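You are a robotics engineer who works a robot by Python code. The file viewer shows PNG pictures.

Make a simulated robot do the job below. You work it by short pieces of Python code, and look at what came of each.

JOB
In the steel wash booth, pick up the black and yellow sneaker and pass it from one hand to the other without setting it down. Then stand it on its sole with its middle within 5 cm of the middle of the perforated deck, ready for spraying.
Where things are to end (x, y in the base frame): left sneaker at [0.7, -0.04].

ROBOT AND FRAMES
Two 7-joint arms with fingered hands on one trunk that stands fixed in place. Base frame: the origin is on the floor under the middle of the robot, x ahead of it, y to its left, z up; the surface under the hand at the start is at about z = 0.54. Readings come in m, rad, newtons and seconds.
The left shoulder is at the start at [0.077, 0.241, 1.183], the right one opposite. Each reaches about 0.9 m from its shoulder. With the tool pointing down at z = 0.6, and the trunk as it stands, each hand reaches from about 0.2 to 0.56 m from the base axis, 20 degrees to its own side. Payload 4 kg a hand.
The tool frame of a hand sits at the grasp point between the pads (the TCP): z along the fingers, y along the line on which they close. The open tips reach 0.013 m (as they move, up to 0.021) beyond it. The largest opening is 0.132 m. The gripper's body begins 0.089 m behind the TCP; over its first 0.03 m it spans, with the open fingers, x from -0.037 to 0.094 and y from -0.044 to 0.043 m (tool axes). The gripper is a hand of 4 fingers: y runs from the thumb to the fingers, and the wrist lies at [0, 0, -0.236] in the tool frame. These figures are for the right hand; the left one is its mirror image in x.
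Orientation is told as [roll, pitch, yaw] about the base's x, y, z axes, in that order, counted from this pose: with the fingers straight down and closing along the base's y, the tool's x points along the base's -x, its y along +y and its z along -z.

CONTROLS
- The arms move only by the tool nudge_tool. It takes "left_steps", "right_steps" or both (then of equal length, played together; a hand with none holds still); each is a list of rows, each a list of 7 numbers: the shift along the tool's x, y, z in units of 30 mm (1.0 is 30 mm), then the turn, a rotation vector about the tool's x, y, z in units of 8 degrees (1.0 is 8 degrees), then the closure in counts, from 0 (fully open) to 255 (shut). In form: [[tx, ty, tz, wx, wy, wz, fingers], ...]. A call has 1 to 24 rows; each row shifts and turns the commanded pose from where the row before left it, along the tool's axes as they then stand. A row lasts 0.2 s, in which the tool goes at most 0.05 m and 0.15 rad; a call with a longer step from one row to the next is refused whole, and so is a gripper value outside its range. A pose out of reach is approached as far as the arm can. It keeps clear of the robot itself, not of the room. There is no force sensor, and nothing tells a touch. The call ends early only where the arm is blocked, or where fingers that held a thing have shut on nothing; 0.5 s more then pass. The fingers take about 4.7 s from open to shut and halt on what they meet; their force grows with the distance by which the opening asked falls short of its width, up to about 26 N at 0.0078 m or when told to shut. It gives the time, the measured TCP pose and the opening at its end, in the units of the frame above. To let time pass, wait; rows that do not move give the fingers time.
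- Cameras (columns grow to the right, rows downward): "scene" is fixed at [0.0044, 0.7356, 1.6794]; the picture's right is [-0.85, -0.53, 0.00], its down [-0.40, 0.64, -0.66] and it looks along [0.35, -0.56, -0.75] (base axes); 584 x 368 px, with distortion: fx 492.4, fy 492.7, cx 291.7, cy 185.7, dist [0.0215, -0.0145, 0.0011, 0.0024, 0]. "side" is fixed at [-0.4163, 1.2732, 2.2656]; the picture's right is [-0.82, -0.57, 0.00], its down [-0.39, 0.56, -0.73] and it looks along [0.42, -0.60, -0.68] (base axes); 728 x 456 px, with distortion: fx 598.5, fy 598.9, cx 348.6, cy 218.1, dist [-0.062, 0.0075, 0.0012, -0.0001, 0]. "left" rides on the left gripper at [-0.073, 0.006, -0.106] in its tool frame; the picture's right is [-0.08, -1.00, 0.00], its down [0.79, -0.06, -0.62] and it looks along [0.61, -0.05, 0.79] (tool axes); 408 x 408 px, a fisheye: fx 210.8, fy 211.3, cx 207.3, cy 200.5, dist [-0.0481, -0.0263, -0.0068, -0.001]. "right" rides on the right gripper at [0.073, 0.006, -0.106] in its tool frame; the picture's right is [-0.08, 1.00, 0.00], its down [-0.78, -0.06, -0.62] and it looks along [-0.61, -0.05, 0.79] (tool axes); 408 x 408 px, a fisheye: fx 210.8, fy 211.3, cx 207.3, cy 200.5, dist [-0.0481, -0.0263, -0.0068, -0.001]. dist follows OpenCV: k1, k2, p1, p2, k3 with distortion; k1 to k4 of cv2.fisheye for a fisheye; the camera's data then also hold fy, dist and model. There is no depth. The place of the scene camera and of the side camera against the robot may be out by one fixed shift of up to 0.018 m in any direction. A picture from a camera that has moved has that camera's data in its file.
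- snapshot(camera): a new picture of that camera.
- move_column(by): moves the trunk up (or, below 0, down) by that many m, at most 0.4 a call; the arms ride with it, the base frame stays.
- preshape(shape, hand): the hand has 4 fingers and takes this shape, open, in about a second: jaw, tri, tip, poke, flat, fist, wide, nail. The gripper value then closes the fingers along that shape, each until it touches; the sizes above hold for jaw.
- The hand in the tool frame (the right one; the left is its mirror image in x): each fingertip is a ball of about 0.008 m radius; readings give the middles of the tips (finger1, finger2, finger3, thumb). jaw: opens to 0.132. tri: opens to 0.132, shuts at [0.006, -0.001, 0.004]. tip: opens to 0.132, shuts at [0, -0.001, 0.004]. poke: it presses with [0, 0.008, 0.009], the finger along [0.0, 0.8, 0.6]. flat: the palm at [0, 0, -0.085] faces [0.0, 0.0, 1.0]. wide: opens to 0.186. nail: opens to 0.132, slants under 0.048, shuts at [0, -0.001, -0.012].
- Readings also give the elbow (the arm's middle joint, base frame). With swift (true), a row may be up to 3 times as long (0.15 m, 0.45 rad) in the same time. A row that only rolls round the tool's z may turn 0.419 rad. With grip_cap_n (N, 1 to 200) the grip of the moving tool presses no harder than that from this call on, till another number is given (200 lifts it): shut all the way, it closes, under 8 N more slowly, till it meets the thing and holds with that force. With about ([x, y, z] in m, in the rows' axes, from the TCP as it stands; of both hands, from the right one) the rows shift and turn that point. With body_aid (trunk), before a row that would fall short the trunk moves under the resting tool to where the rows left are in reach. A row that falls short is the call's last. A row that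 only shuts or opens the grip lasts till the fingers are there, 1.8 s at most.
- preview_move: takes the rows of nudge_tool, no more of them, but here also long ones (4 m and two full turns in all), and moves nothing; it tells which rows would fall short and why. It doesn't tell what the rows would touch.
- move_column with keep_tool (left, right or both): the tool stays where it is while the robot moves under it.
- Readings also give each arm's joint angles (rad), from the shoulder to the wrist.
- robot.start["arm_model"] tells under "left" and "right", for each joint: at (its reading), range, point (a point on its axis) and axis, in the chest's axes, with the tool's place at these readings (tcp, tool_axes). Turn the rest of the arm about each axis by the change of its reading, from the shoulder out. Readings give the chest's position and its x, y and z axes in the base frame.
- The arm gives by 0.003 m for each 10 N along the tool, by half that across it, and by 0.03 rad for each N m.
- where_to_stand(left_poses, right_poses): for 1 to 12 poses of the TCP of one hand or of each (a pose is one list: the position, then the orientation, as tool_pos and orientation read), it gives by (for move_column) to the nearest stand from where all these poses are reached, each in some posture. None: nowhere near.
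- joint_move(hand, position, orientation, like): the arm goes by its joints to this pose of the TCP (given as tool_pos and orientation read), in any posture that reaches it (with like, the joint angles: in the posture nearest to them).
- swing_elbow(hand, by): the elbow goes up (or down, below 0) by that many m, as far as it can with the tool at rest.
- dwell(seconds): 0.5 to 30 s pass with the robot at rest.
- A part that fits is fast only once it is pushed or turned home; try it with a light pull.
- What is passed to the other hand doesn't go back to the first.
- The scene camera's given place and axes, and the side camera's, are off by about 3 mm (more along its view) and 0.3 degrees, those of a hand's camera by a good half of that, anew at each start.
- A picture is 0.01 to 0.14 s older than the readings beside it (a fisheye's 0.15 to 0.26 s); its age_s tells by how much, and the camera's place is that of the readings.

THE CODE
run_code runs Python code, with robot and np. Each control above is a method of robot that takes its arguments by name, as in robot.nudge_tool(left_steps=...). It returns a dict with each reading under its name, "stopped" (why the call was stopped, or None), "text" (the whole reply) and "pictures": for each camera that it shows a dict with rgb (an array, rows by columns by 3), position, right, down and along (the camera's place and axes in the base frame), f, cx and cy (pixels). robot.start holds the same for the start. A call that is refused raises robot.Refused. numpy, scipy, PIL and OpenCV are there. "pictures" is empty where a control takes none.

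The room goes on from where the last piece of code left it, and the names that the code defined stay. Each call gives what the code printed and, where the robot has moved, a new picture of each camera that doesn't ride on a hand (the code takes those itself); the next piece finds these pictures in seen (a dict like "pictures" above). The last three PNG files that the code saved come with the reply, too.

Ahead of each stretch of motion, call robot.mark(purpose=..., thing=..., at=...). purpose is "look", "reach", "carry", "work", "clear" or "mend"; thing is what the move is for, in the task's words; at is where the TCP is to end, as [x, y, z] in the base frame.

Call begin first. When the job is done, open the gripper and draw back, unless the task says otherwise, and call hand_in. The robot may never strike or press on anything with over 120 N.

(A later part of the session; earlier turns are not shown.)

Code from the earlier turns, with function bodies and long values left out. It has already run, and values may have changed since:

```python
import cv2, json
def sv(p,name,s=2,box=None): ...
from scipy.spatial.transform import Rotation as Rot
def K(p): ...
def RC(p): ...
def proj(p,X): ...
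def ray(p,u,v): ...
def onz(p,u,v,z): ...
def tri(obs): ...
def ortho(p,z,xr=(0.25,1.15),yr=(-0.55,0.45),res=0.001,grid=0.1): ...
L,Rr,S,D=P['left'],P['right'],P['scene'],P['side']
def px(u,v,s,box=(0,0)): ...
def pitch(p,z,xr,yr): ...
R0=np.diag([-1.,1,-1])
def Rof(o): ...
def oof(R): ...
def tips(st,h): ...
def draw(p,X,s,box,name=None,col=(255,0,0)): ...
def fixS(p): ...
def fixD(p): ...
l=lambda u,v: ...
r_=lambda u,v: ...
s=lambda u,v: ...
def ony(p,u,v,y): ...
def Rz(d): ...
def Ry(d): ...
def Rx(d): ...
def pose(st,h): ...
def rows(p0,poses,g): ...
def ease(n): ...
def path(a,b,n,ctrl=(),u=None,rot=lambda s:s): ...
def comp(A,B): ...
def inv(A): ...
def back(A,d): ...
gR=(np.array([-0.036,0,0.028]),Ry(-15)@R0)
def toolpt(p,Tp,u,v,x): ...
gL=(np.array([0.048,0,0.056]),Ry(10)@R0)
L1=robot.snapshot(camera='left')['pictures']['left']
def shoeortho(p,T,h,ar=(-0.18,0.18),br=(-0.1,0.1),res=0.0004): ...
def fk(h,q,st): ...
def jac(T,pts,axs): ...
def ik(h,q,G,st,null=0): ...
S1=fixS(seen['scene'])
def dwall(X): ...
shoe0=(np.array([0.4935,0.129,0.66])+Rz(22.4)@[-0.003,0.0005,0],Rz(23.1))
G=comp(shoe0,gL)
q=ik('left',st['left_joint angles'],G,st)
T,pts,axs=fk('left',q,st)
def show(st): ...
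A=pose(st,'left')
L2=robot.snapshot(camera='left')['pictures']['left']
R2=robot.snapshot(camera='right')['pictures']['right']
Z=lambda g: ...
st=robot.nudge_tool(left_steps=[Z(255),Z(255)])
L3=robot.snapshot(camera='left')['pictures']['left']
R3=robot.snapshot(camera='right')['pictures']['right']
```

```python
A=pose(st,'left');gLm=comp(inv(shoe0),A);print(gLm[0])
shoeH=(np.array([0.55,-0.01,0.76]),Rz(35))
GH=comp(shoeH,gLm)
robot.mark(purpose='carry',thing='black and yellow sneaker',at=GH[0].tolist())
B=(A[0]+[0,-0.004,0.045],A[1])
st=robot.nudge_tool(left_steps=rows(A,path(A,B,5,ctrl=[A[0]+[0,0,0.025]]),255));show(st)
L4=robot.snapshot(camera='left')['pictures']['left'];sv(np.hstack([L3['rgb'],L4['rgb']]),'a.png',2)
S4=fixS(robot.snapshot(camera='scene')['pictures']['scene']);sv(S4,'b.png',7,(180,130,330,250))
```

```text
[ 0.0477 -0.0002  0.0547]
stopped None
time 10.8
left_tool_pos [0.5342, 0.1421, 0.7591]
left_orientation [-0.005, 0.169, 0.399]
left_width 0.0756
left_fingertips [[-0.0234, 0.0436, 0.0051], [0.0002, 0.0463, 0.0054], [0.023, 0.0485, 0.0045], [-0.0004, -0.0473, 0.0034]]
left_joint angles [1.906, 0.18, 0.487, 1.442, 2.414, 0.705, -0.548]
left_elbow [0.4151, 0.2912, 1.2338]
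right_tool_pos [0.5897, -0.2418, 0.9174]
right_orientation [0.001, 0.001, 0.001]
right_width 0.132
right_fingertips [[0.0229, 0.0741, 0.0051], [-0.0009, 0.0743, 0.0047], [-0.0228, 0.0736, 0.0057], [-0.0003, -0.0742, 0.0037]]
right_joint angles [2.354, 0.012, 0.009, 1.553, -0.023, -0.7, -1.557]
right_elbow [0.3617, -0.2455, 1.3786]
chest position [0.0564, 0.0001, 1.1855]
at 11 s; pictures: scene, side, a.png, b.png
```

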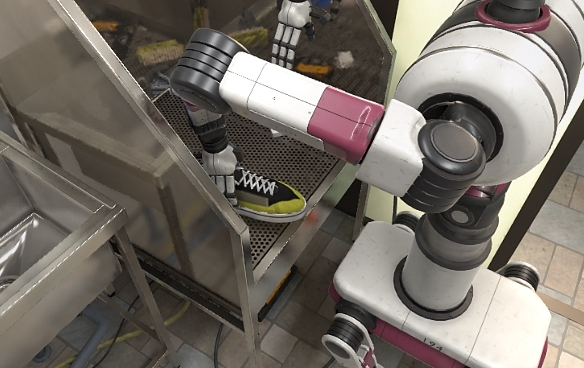

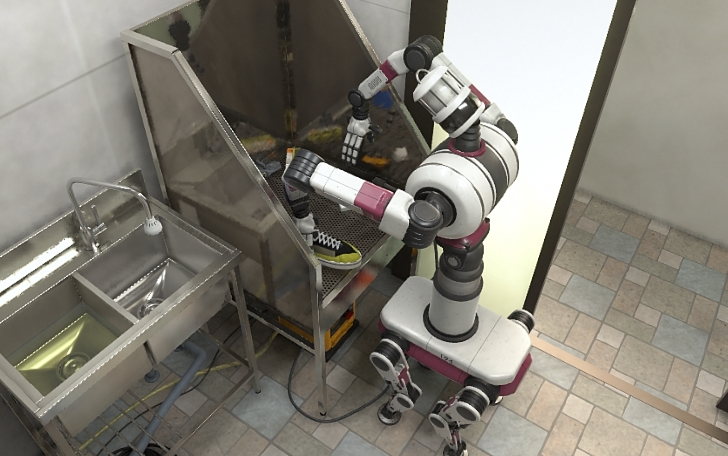

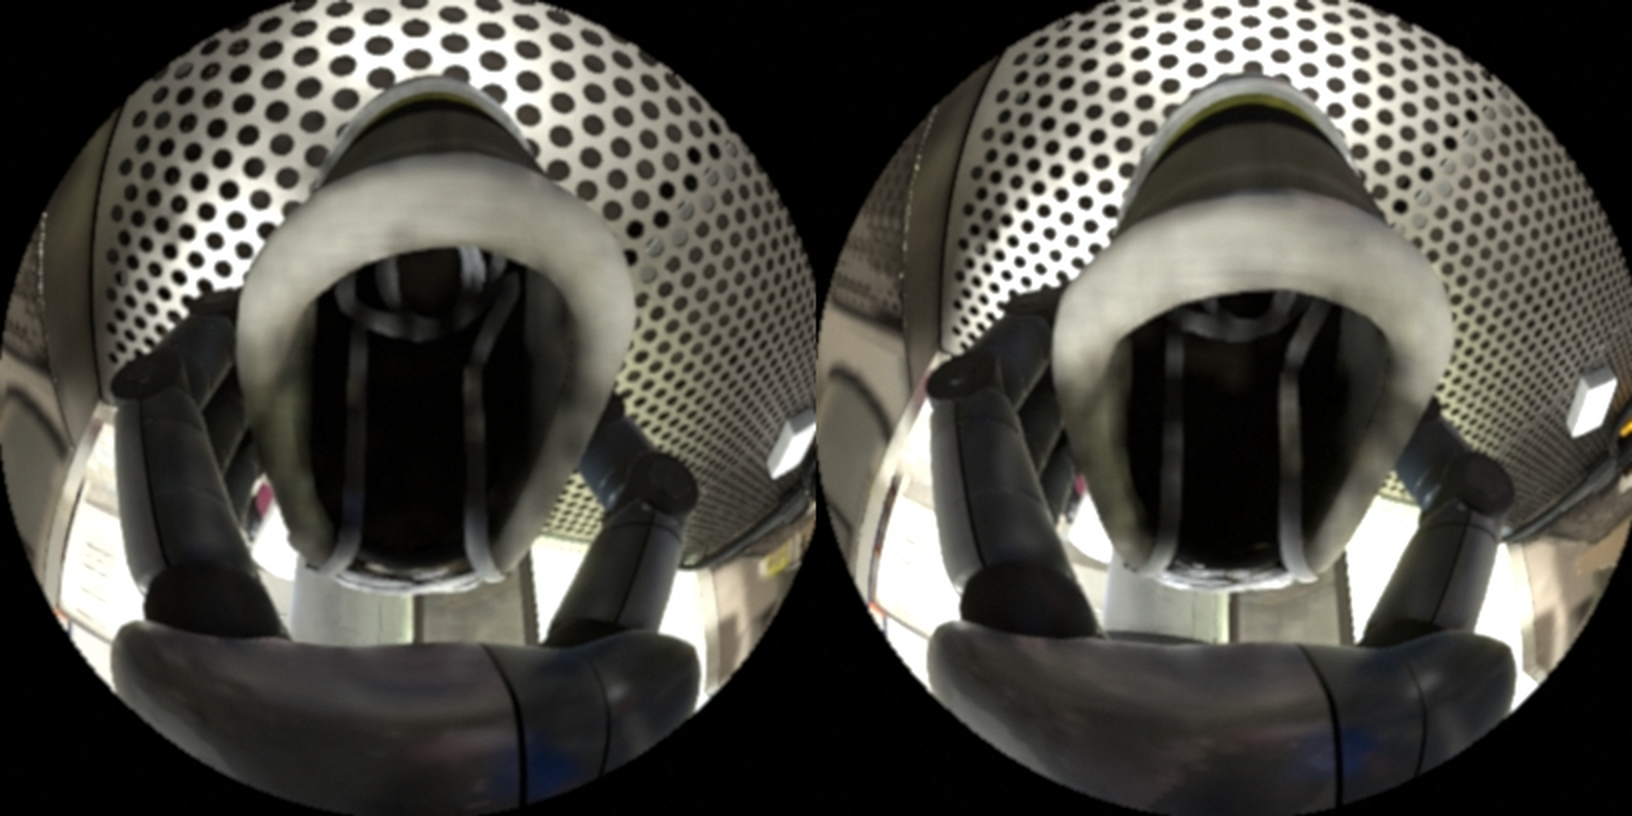

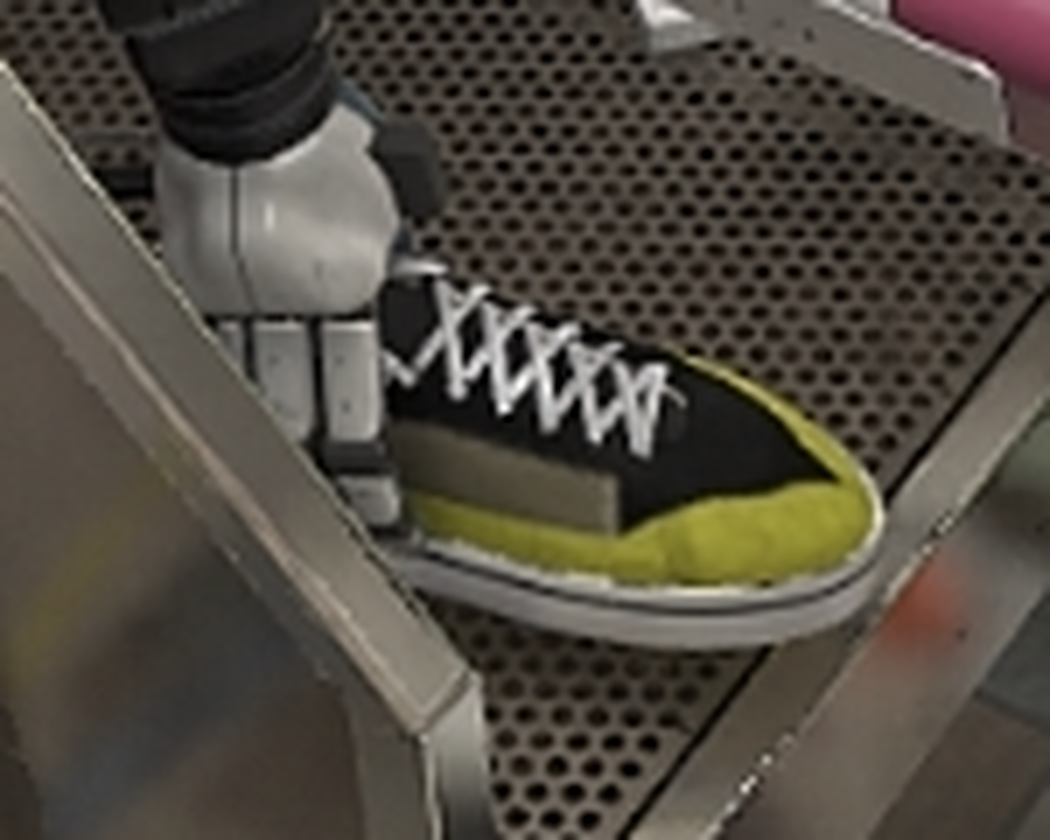

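```python
A=pose(st,'left');shoe=comp(A,inv(gLm))
toe_l=inv(shoe0)[0]+inv(shoe0)[1]@np.array([0.38,0.083,0.7228]);print(toe_l)
def pitched(T,deg,piv): 
    R=Ry(deg);return comp(T,(piv-R@piv,R))
for dg in [0,-2,-4,-6]:
    T=pitched(shoe,dg,np.array([0.047,0,0.05]));print(dg,proj(S4,T[0]+T[1]@toe_l))
print(px(840,482,7,(180,130)))
AR=pose(st,'right')
shoeHp=pitched(shoeH,-4,np.array([0.047,0,0.05]))
preR=back(comp(shoeHp,gR),0.115);print(preR[0],oof(preR[1]))
n=15
pl=path(A,GH,12,ctrl=[A[0]+[0.005,-0.02,0.045]])+[GH]*3
pr=path(AR,preR,n,ctrl=[(0.52,-0.15,0.925)])
print(robot.preview_move(left_steps=rows(A,pl,255),right_steps=rows(AR,pr,0))['text'])
```

```text
[-0.1195  0.0017  0.0628]
0 [[300.5592 196.4742]]
-2 [[300.6535 198.045 ]]
-4 [[300.6641 199.5965]]
-6 [[300.5918 201.127 ]]
(299.57142857142856, 198.42857142857144)
[ 0.4913 -0.0511  0.891 ] [ 0.     -0.3316  0.6109]
every row is in reach
left fingertips at the last pose, as now bent (base frame): [[0.582, 0.065, 0.806], [0.562, 0.054, 0.809], [0.543, 0.043, 0.814], [0.616, -0.022, 0.811]]
right fingertips at the last pose, as now bent (base frame): [[0.432, -0.003, 0.879], [0.45, 0.01, 0.886], [0.468, 0.022, 0.894], [0.535, -0.113, 0.887]]
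at 11 s; pictures: scene, side
```

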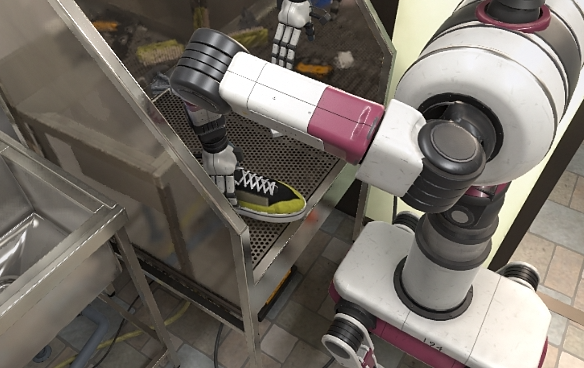

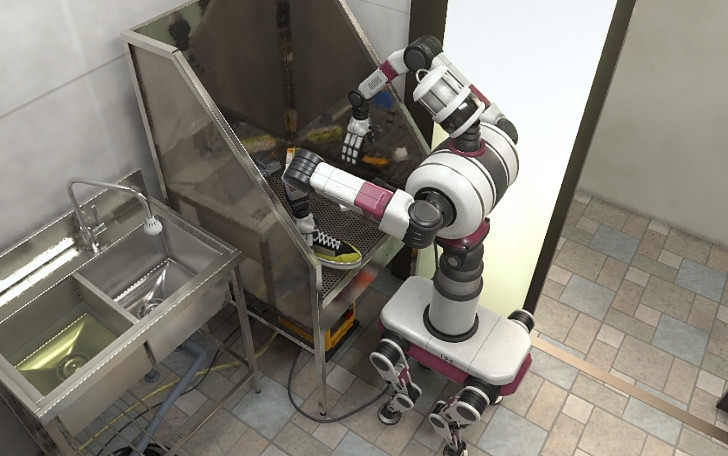

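```python
robot.mark(purpose='carry',thing='black and yellow sneaker',at=GH[0].tolist())
st=robot.nudge_tool(left_steps=rows(A,pl,255),right_steps=rows(AR,pr,0));show(st)
def snap(c):
    p=robot.snapshot(camera=c)['pictures'][c];return fixS(p) if c=='scene' else fixD(p) if c=='side' else p
L5=snap('left');R5=snap('right');S5=snap('scene')
sv(np.hstack([L4['rgb'],L5['rgb']]),'a.png',2);sv(R5,'b.png',2.5);sv(S5,'c.png',6,(160,70,340,220))
```

```text
stopped None
time 14.3
left_tool_pos [0.5904, 0.0179, 0.8149]
left_orientation [-0.002, 0.182, 0.605]
left_width 0.0756
left_fingertips [[-0.0234, 0.0436, 0.0051], [0.0002, 0.0463, 0.0054], [0.023, 0.0485, 0.0045], [-0.0004, -0.0473, 0.0034]]
left_joint angles [1.841, -0.016, 0.705, 1.075, 2.456, 0.988, -0.297]
left_elbow [0.4196, 0.2156, 1.2175]
right_tool_pos [0.4902, -0.0522, 0.8908]
right_orientation [-0.001, -0.328, 0.607]
right_width 0.132
right_fingertips [[0.0229, 0.0741, 0.0051], [-0.0009, 0.0743, 0.0047], [-0.0228, 0.0736, 0.0057], [-0.0003, -0.0742, 0.0037]]
right_joint angles [2.501, -0.213, 0.326, 2.084, -0.15, 0.03, -1.658]
right_elbow [0.3215, -0.161, 1.4058]
chest position [0.0571, -0.0006, 1.1861]
at 14 s; pictures: scene, side, a.png, b.png, c.png
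```

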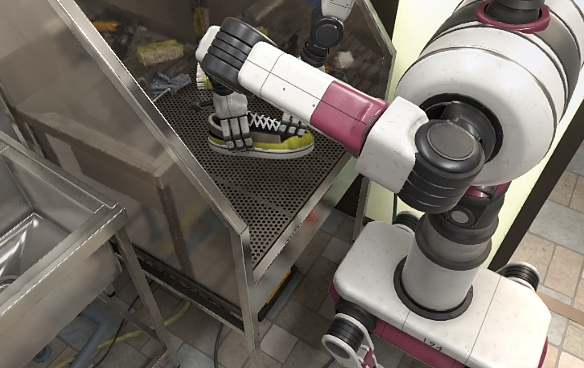

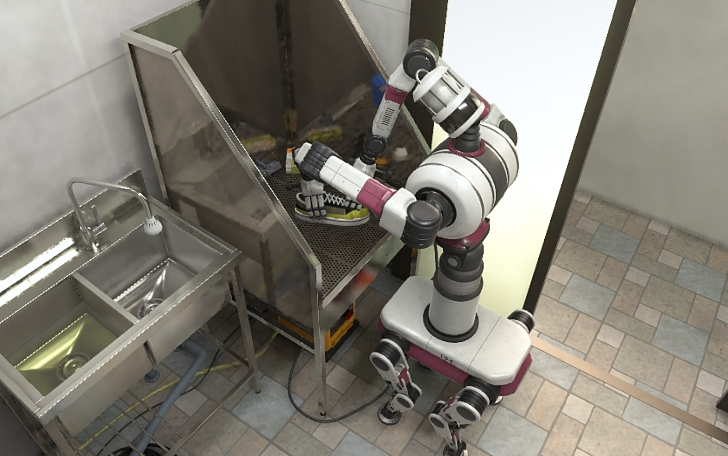

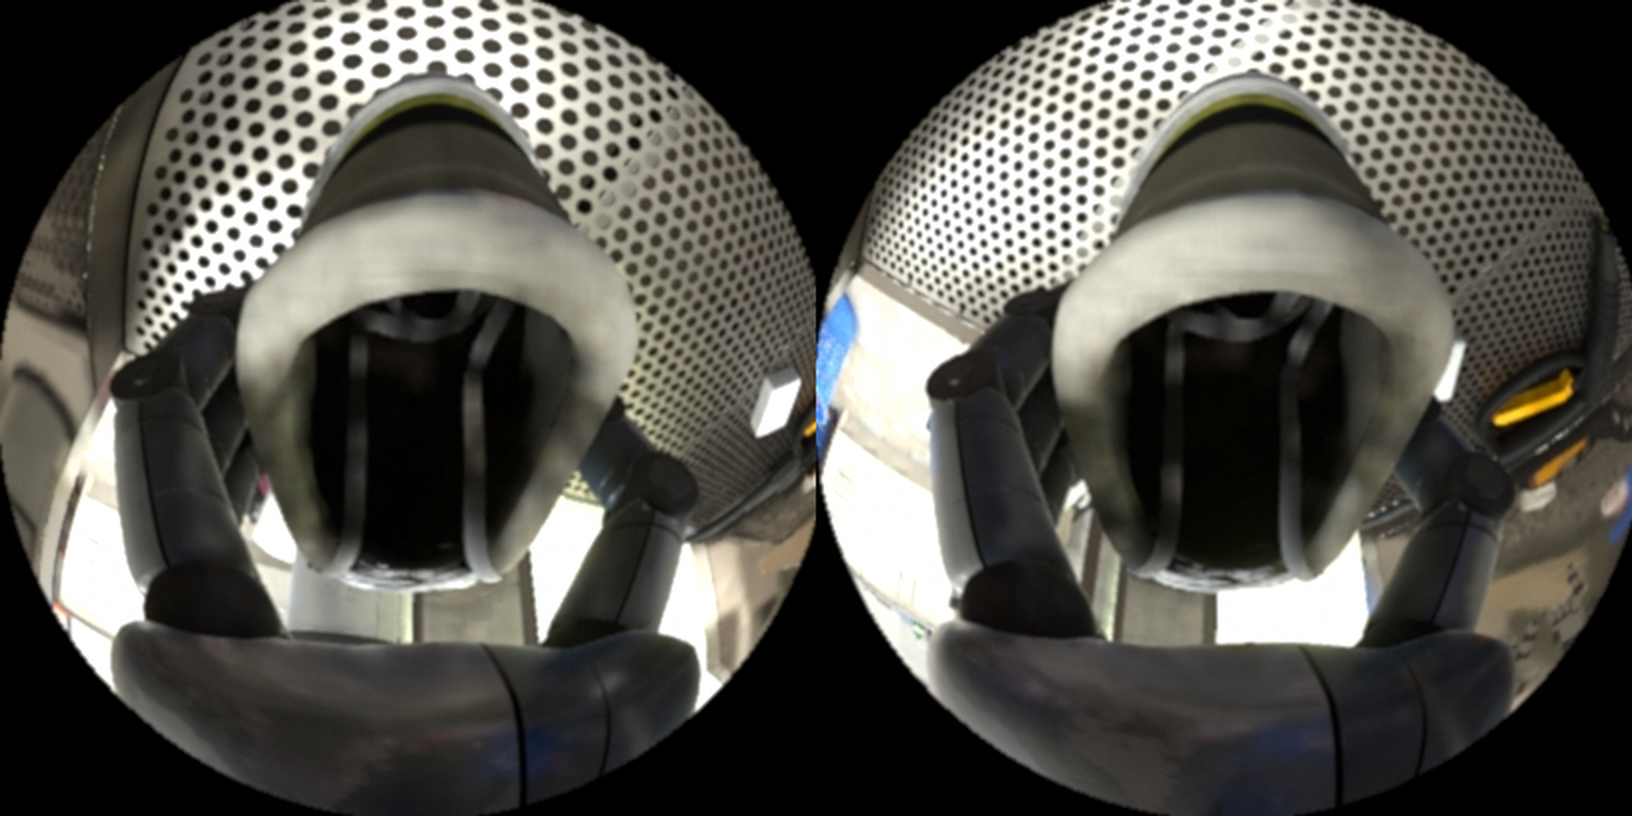

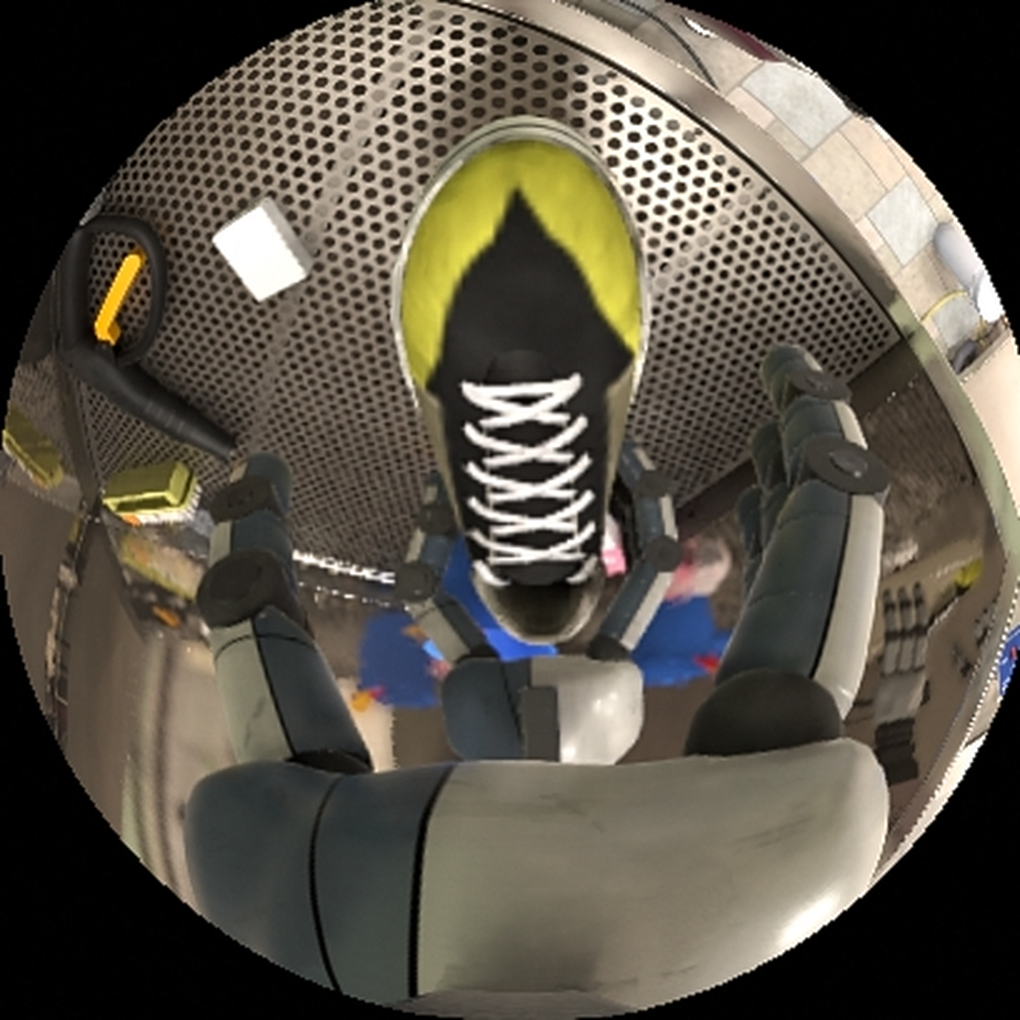

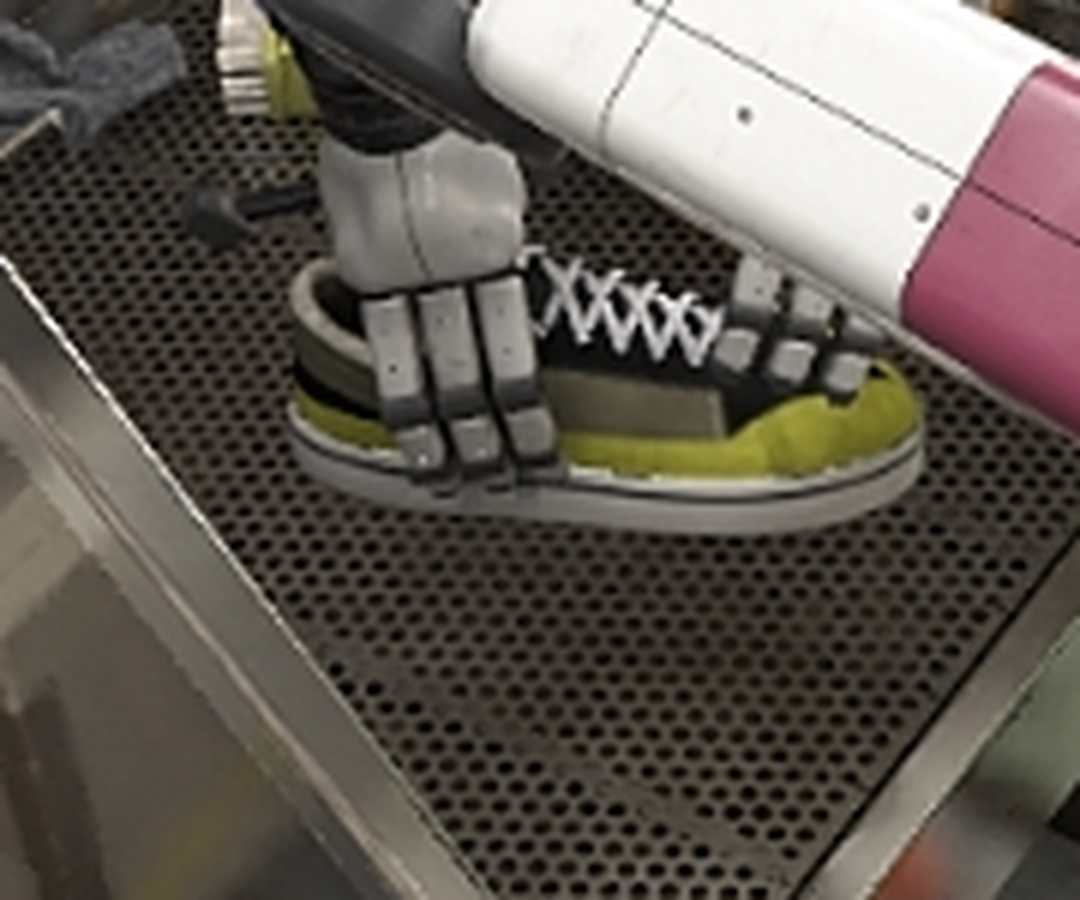

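```python
fL=dict(e0=(312,62),e1=(345,132),e2=(382,207),e3=(412,287),e4=(445,370),e5=(478,455),toe=(622,772))
fS=dict(e0=(470,750),e1=(497,759),e2=(522,766),e3=(549,774),e4=(576,781),e5=(602,787),toe=(718,797))
fR=dict(e5=(577,378),e4=(584,420),e3=(589,458),e2=(592,497),e1=(594,533),e0=(593,563),toe=(518,186))
ap=lambda T,X:T[0]+np.array(X)@T[1].T
F={k:ap(inv(shoe0),tri([l(*fL[k]),(S1,*px(*fS[k],4,(120,10)))])[0]) for k in fL};print(F)
A=pose(st,'left');shoe=pitched(comp(A,inv(gLm)),-2.9,np.array([0.047,0,0.05]));print(shoe[0],Rot.from_matrix(shoe[1]).as_euler('xyz',degrees=True))
for k in F: print(k,proj(R5,ap(shoe,F[k]))[0]-px(*fR[k],2.5))
sv(np.hstack([shoeortho(R5,shoe,h) for h in (0.033,0.06,0.095)]),'a.png',1)
# side wall of the shoe as the scene camera sees it
def sideview(p,T,b,res=0.0003):
    As=np.arange(0.16,-0.16,-res);Hs=np.arange(0.14,-0.03,-res);H,A_=np.meshgrid(Hs,As,indexing='ij')
    uv=proj(p,ap(T,np.stack([A_.ravel(),np.full(H.size,b),H.ravel()],1))).reshape(*H.shape,2).astype(np.float32)
    im=cv2.remap(p['rgb'],uv[...,0],uv[...,1],cv2.INTER_CUBIC).copy();ov=im.copy()
    for a in np.arange(-0.15,0.151,0.05):
        c=int(round((0.16-a)/res));cv2.line(ov,(c,0),(c,im.shape[0]),(0,255,255),1);cv2.putText(ov,'%.2f'%a,(c+2,12),0,0.45,(255,0,0),1)
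    for h in [0,0.02,0.04,0.06]:
        r=int(round((0.14-h)/res));cv2.line(ov,(0,r),(im.shape[1],r),(0,255,255),1)
    return cv2.addWeighted(im,0.4,ov,0.6,0)
sv(np.vstack([sideview(S5,shoe,0.048),sideview(S1,shoe0,0.048)]),'b.png',1)
print(ap(inv(shoe),tips(st,'left')),ap(inv(shoe),tips(st,'right')))
print(pitch(L1,.66,(0.63,0.72),(0.10,0.26)),L1['position'],pitch(L3,.66,(0.62,0.68),(0.06,0.16)),L3['position'],pitch(R5,.66,(0.41,0.5),(-0.26,-0.16)),R5['position'])
```

```text
{'e0': array([0.0259, 0.0252, 0.1087]), 'e1': array([0.0103, 0.0249, 0.1033]), 'e2': array([-0.0048,  0.0236,  0.0982]), 'e3': array([-0.0207,  0.023 ,  0.0932]), 'e4': array([-0.0367,  0.0214,  0.0878]), 'e5': array([-0.0526,  0.02  ,  0.0837]), 'toe': array([-0.1195,  0.0018,  0.0634])}
[ 0.5527 -0.0076  0.7582] [ 0.2833 -2.4997 34.7814]
e0 [ 0.357  -1.4481]
e1 [-0.1135 -1.5603]
e2 [-0.4349  0.2082]
e3 [0.2445 1.4065]
e4 [0.3969 0.5705]
e5 [1.3212 0.9987]
toe [-3.0283 -2.4812]
[[ 0.0697  0.0432  0.0441]
 [ 0.0466  0.046   0.0491]
 [ 0.0246  0.0483  0.0551]
 [ 0.0475 -0.0476  0.0516]] [[-0.0915  0.0738  0.1241]
 [-0.0687  0.074   0.1311]
 [-0.0474  0.0733  0.1363]
 [-0.0696 -0.0745  0.1328]]
[(11.57, -59.8), (11.538, 0.3), (11.53, 60.1)] [0.6381 0.1944 0.9216] [(12.375, 0.0), (12.335, 59.8), (12.391, -60.3)] [0.6154 0.1867 0.807 ] [(11.344, 60.1), (11.378, 0.0), (11.356, -59.9)] [ 0.4018 -0.107   0.9686]
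at 14 s; pictures: a.png, b.png
```

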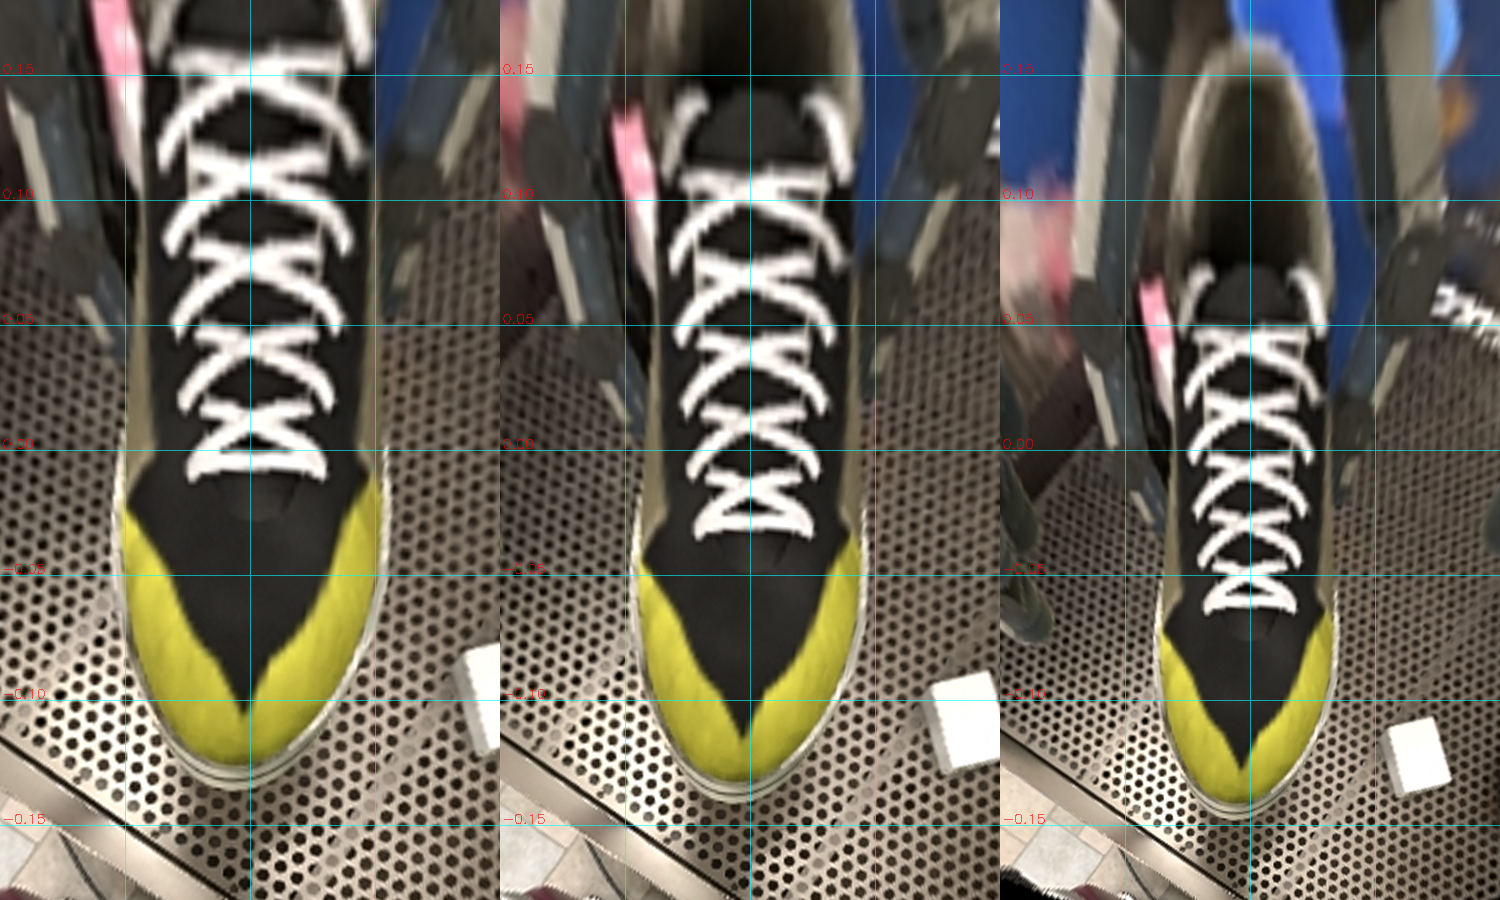

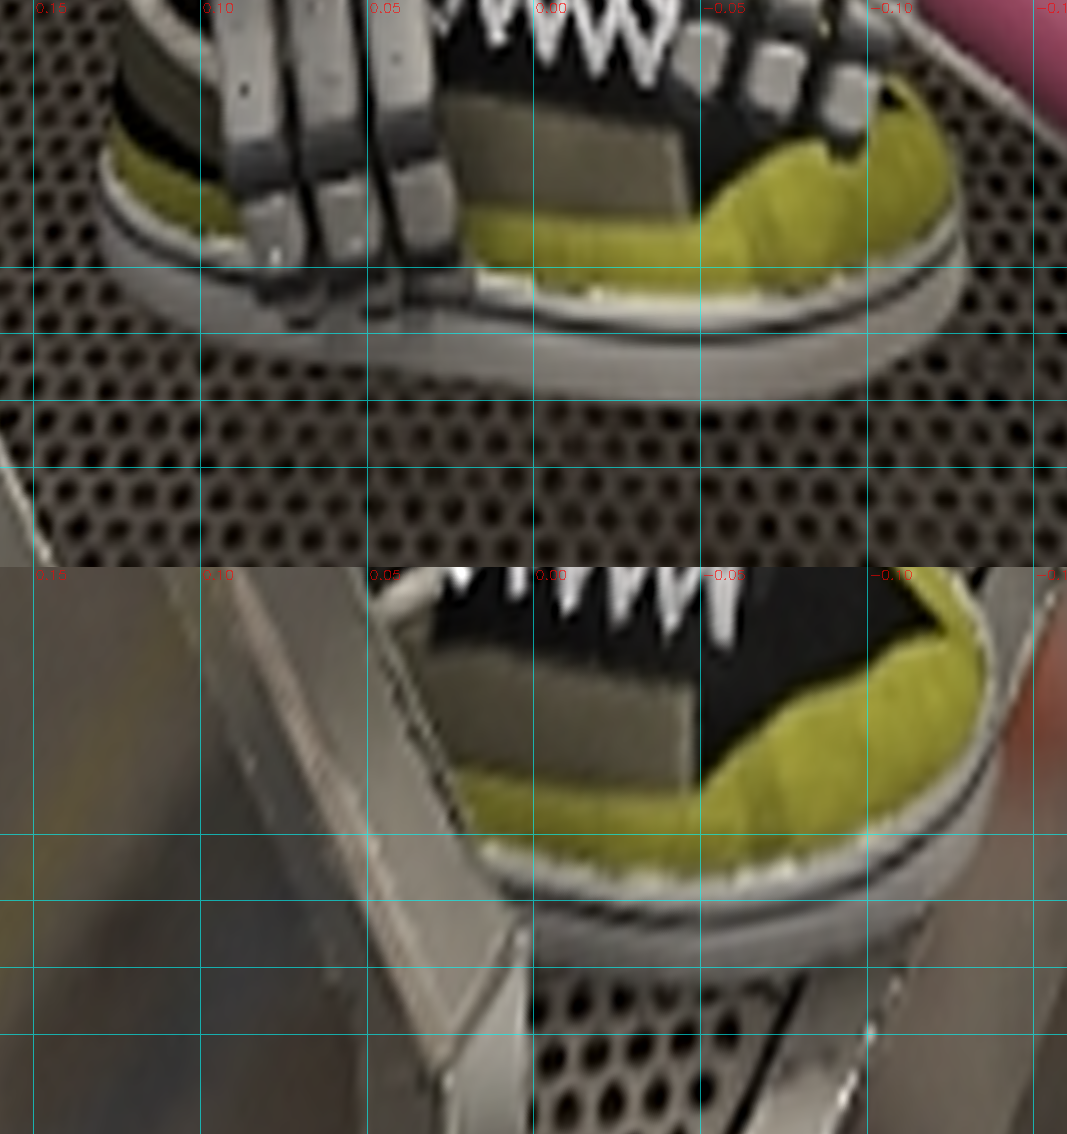

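```python
from scipy.optimize import least_squares
from scipy import ndimage as ndi
def lattice(p,z,xr,yr,p0=0.011,mask=None):
    res=0.0005
    xs=np.arange(xr[1],xr[0],-res);ys=np.arange(yr[1],yr[0],-res);X,Y=np.meshgrid(xs,ys,indexing='ij')
    uv=proj(p,np.stack([X.ravel(),Y.ravel(),np.full(X.size,z)],1)).reshape(*X.shape,2).astype(np.float32)
    im=cv2.remap(p['rgb'],uv[...,0],uv[...,1],cv2.INTER_CUBIC).astype(float).mean(2)
    ok=np.hypot(uv[...,0]-p['cx'],uv[...,1]-p['cy'])<198
    b=(cv2.GaussianBlur(im,(0,0),1.5)<0.8*cv2.GaussianBlur(im,(0,0),14))
    lab,n=ndi.label(b);pts=[]
    for i,sl in enumerate(ndi.find_objects(lab)):
        m=lab[sl]==i+1;h,w=m.shape
        if 60<m.sum()<260 and 0.75<h/w<1.33 and m.mean()>0.68 and ok[sl].all(): pts.append([X[sl][m].mean(),Y[sl][m].mean()])
    pts=np.array(pts);c=pts[np.argmin(np.linalg.norm(pts-np.median(pts,0),axis=1))]
    best=max(((abs(np.exp(2j*np.pi*(pts@np.array([[1,.5,.5],[0,.866,-.866]]))/pp).sum(0)).sum(),pp) for pp in np.arange(0.0102,0.0125,0.00001)))[1]
    Bm=np.array([[1,0.57735],[0,1.1547]]);ij=np.round((pts-c)/best@np.linalg.inv(Bm));U=ij@Bm
    keep=np.linalg.norm(pts-c-U*best,axis=1)<0.003;pts=pts[keep];U=U[keep]
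    dirs=np.c_[pts,np.full(len(pts),z)]-p['position']
    def f(v):
        d=Rot.from_rotvec(v[:3]).apply(dirs);return ((d[:,:2]/-d[:,2:3])*v[3]-U-v[4:6]).ravel()
    r=least_squares(f,[0,0,0,(p['position'][2]-z)/best,*((c-p['position'][:2])/best)],loss='soft_l1',f_scale=0.03)
    return len(pts),np.degrees(r.x[:3]),round(r.x[3],3),round(p['position'][2],4),round(np.std(r.fun),3)
res={}
for n_,p,xr,yr in [('L',L,(0.405,0.56),(0.17,0.285)),('L1',L1,(0.55,0.75),(0.0,0.28)),('L2',L2,(0.56,0.69),(0.08,0.28)),('L3',L3,(0.56,0.69),(0.08,0.28)),('L4',L4,(0.55,0.71),(0.05,0.28)),('L5',L5,(0.58,0.79),(-0.06,0.22)),('R',Rr,(0.41,0.66),(-0.33,-0.02)),('R5',R5,(0.41,0.56),(-0.28,-0.08))]:
    res[n_]=lattice(p,0.67,xr,yr);print(n_,res[n_])
h=np.array([[res[k][2],res[k][3]] for k in res if k[0]=='L']);c=np.polyfit(h[:,0],h[:,1],1);print(c,h[:,1]-np.polyval(c,h[:,0]))
for k in ['R','R5']: print(res[k][3]-c[0]*res[k][2])
```

```text
L (95, array([ 0.6289, -0.4032,  0.0827]), np.float64(30.695), np.float64(1.0124), np.float64(0.014))
L1 (231, array([-0.0867,  0.29  , -0.2733]), np.float64(22.626), np.float64(0.9216), np.float64(0.011))
L2 (54, array([-0.0442,  0.1149,  0.0531]), np.float64(11.911), np.float64(0.8066), np.float64(0.009))
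L3 (53, array([-0.1008,  0.4375,  0.0592]), np.float64(11.897), np.float64(0.807), np.float64(0.017))
L4 (83, array([0.0416, 0.1404, 0.0421]), np.float64(15.987), np.float64(0.8522), np.float64(0.011))
L5 (130, array([-0.1907,  0.135 ,  0.0171]), np.float64(21.113), np.float64(0.9059), np.float64(0.01))
R (443, array([-0.2301, -0.2547,  0.0762]), np.float64(32.48), np.float64(1.0244), np.float64(0.02))
R5 (120, array([ 0.2065,  0.0725, -0.0392]), np.float64(27.296), np.float64(0.9686), np.float64(0.01))
[0.0109 0.677 ] [ 0.0012 -0.0017 -0.0001  0.0005  0.0011 -0.001 ]
0.6708282621748145
0.6714604016109524
at 14 s; pictures: none, as the robot has not moved
```

```python
gR=(np.array([-0.034,0,0.040]),Ry(-15)@R0)
GR=comp(shoe,gR);AR=pose(st,'right')
robot.mark(purpose='reach',thing='black and yellow sneaker',at=GR[0].tolist())
rr=rows(AR,path(AR,GR,9),0)
pv=robot.preview_move(right_steps=rr);print(pv['text'])
if 'every row is in reach' in pv['text']:
    st=robot.nudge_tool(right_steps=rr);show(st);print(GR[0])
    L6=snap('left');R6=snap('right');S6=snap('scene')
    sv(np.hstack([L5['rgb'],L6['rgb']]),'a.png',2);sv(R6,'b.png',2.5);sv(S6,'c.png',6,(160,70,340,220))
    print(ap(inv(shoe),tips(st,'right')))
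```

```text
every row is in reach
right fingertips at the last pose, as now bent (base frame): [[0.465, 0.022, 0.785], [0.483, 0.034, 0.792], [0.501, 0.047, 0.799], [0.569, -0.088, 0.793]]
stopped None
time 17.1
left_tool_pos [0.5903, 0.018, 0.8152]
left_orientation [-0.002, 0.182, 0.605]
left_width 0.0756
left_fingertips [[-0.0234, 0.0436, 0.0051], [0.0002, 0.0463, 0.0054], [0.023, 0.0485, 0.0045], [-0.0004, -0.0473, 0.0034]]
left_joint angles [1.841, -0.016, 0.705, 1.075, 2.456, 0.988, -0.297]
left_elbow [0.4196, 0.2156, 1.2175]
right_tool_pos [0.5254, -0.028, 0.7973]
right_orientation [0.003, -0.31, 0.608]
right_width 0.132
right_fingertips [[0.0229, 0.0741, 0.0051], [-0.0009, 0.0743, 0.0047], [-0.0228, 0.0736, 0.0057], [-0.0003, -0.0742, 0.0037]]
right_joint angles [2.19, -0.279, 0.272, 1.815, 0.478, 0.056, -2.3]
right_elbow [0.3755, -0.1391, 1.3172]
chest position [0.0568, -0.0005, 1.1862]
[ 0.5235 -0.0282  0.7967]
[[-0.0532  0.0731  0.0295]
 [-0.0304  0.0734  0.0361]
 [-0.009   0.0727  0.0409]
 [-0.0309 -0.0751  0.0372]]
at 17 s; pictures: scene, side, a.png, b.png, c.png
```

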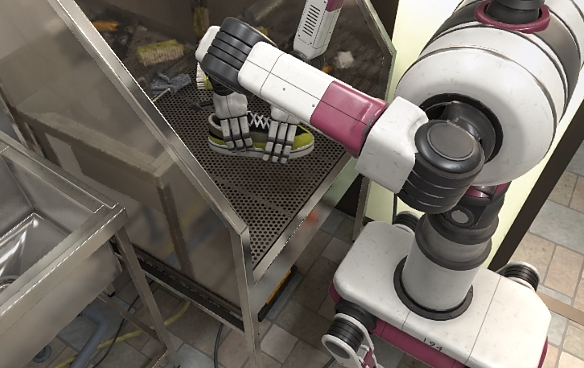

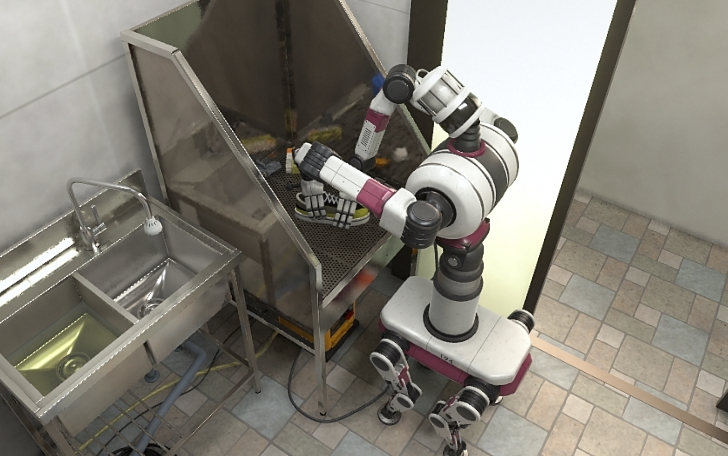

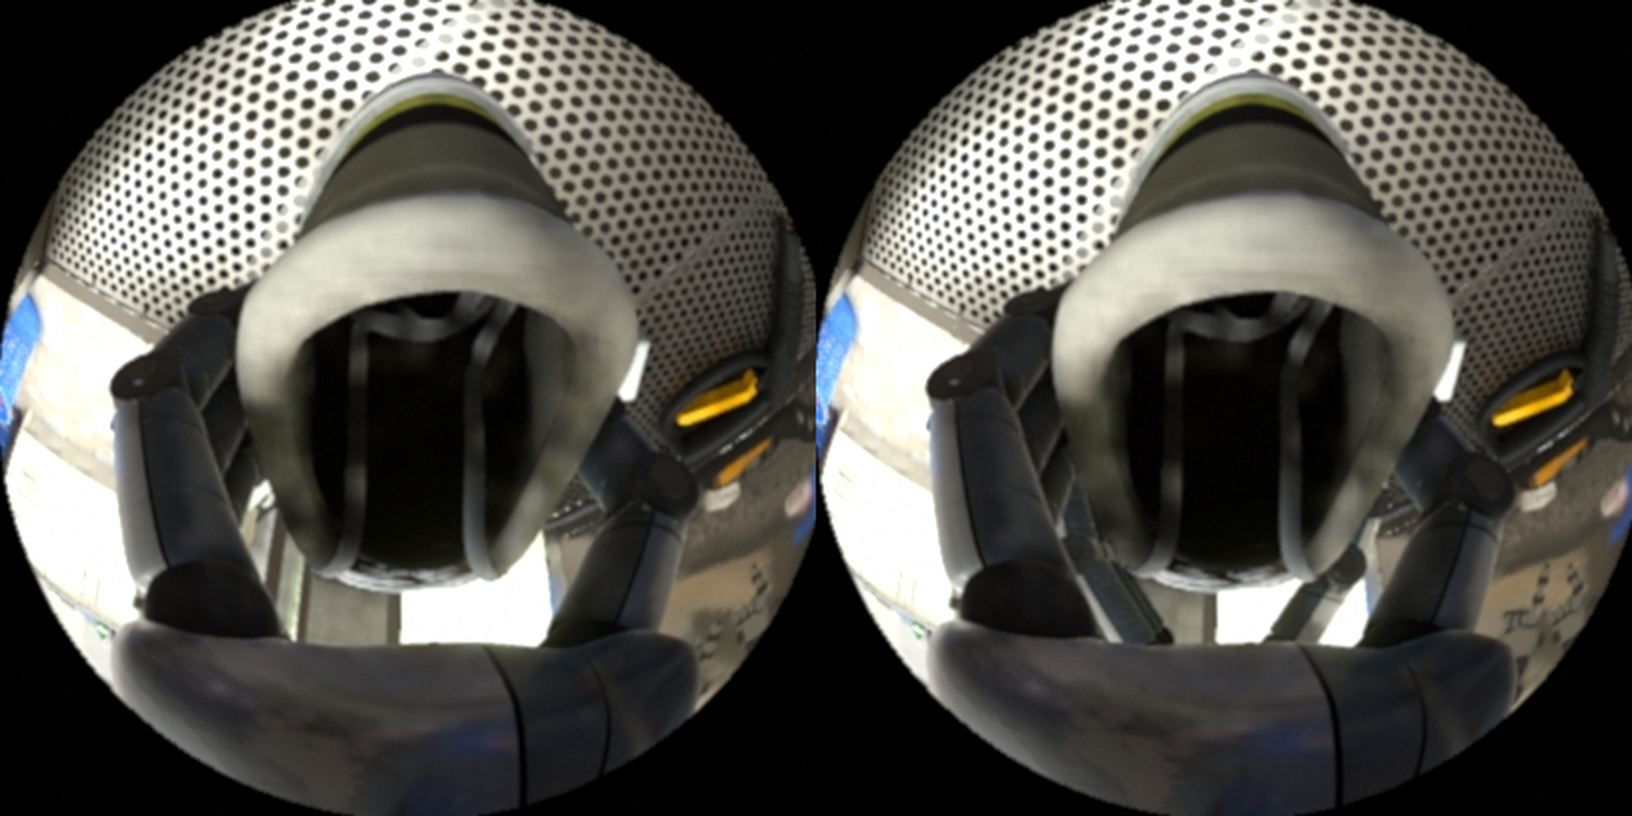

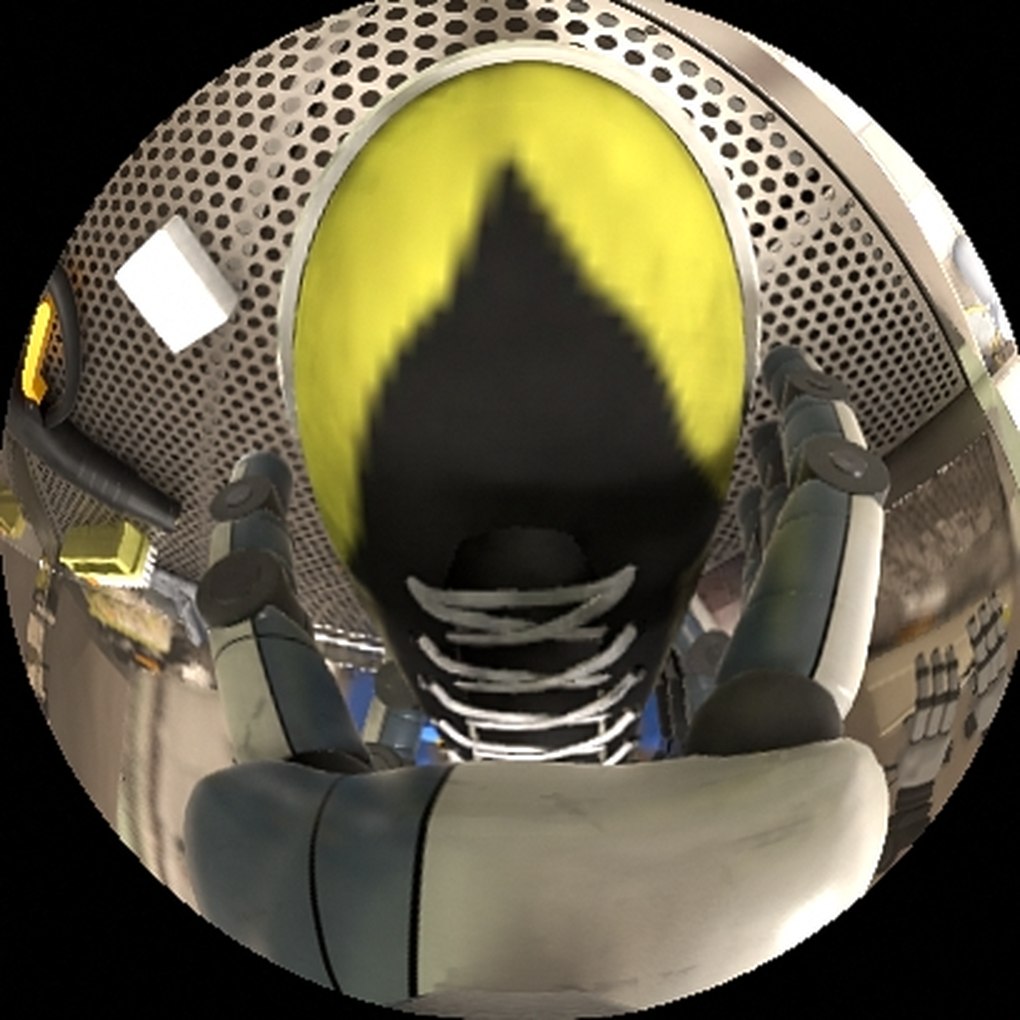

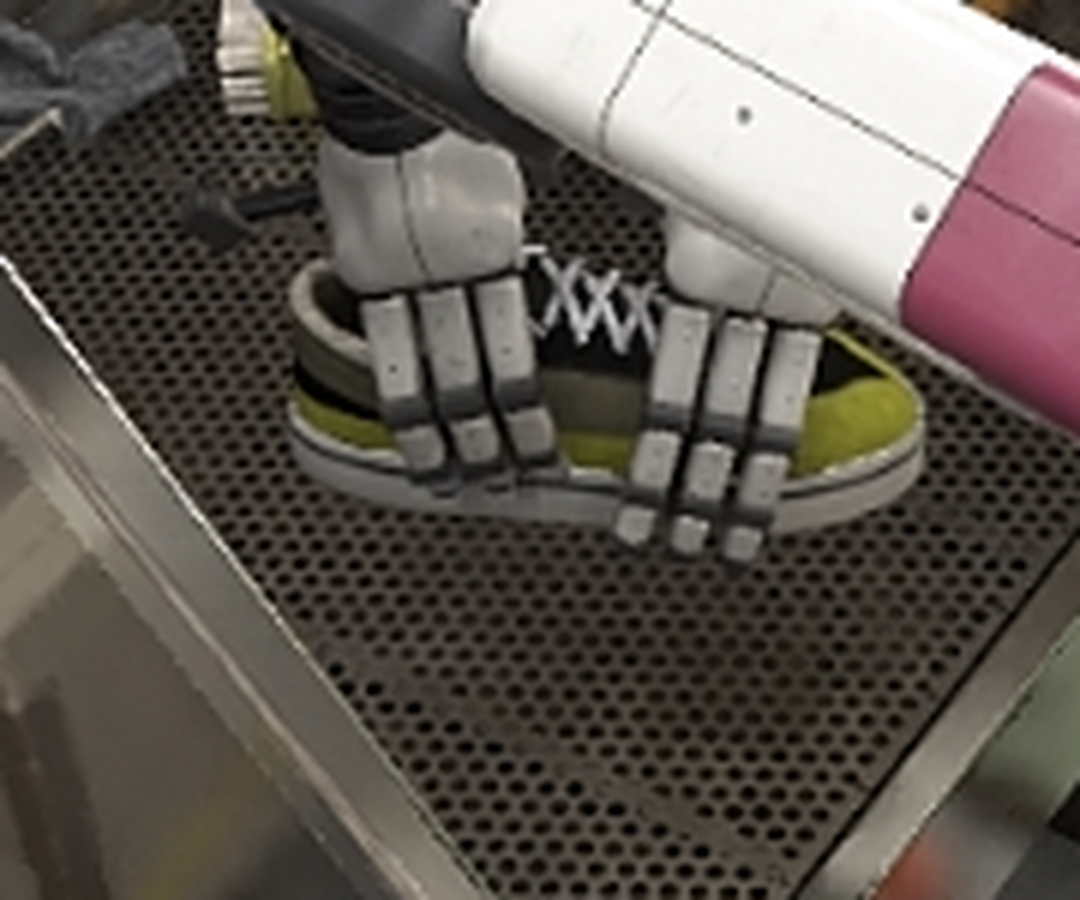

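```python
st=robot.nudge_tool(right_steps=[Z(255)]);show(st)
L7=snap('left');R7=snap('right');S7=snap('scene')
sv(np.hstack([L6['rgb'],L7['rgb']]),'a.png',2);sv(np.hstack([R6['rgb'],R7['rgb']]),'b.png',2);sv(S7,'c.png',6,(160,70,340,220))
print(ap(inv(shoe),tips(st,'right')))
```

```text
stopped None
time 19.4
left_tool_pos [0.5904, 0.0177, 0.8152]
left_orientation [-0.004, 0.184, 0.607]
left_width 0.0756
left_fingertips [[-0.0234, 0.0436, 0.0051], [0.0002, 0.0463, 0.0054], [0.023, 0.0485, 0.0045], [-0.0004, -0.0473, 0.0034]]
left_joint angles [1.841, -0.014, 0.705, 1.077, 2.457, 0.986, -0.295]
left_elbow [0.4196, 0.2156, 1.2175]
right_tool_pos [0.5252, -0.0279, 0.7971]
right_orientation [0.005, -0.31, 0.608]
right_width 0.0967
right_fingertips [[0.0228, 0.0579, 0.0055], [0.0005, 0.0564, 0.0054], [-0.0228, 0.0553, 0.0049], [0.0005, -0.0572, 0.0043]]
right_joint angles [2.19, -0.279, 0.274, 1.815, 0.478, 0.056, -2.302]
right_elbow [0.3755, -0.1391, 1.3172]
chest position [0.0569, -0.0005, 1.1862]
[[-0.0531  0.0571  0.029 ]
 [-0.0316  0.0557  0.035 ]
 [-0.0093  0.0546  0.0416]
 [-0.0317 -0.0579  0.0361]]
at 19 s; pictures: scene, side, a.png, b.png, c.png
```

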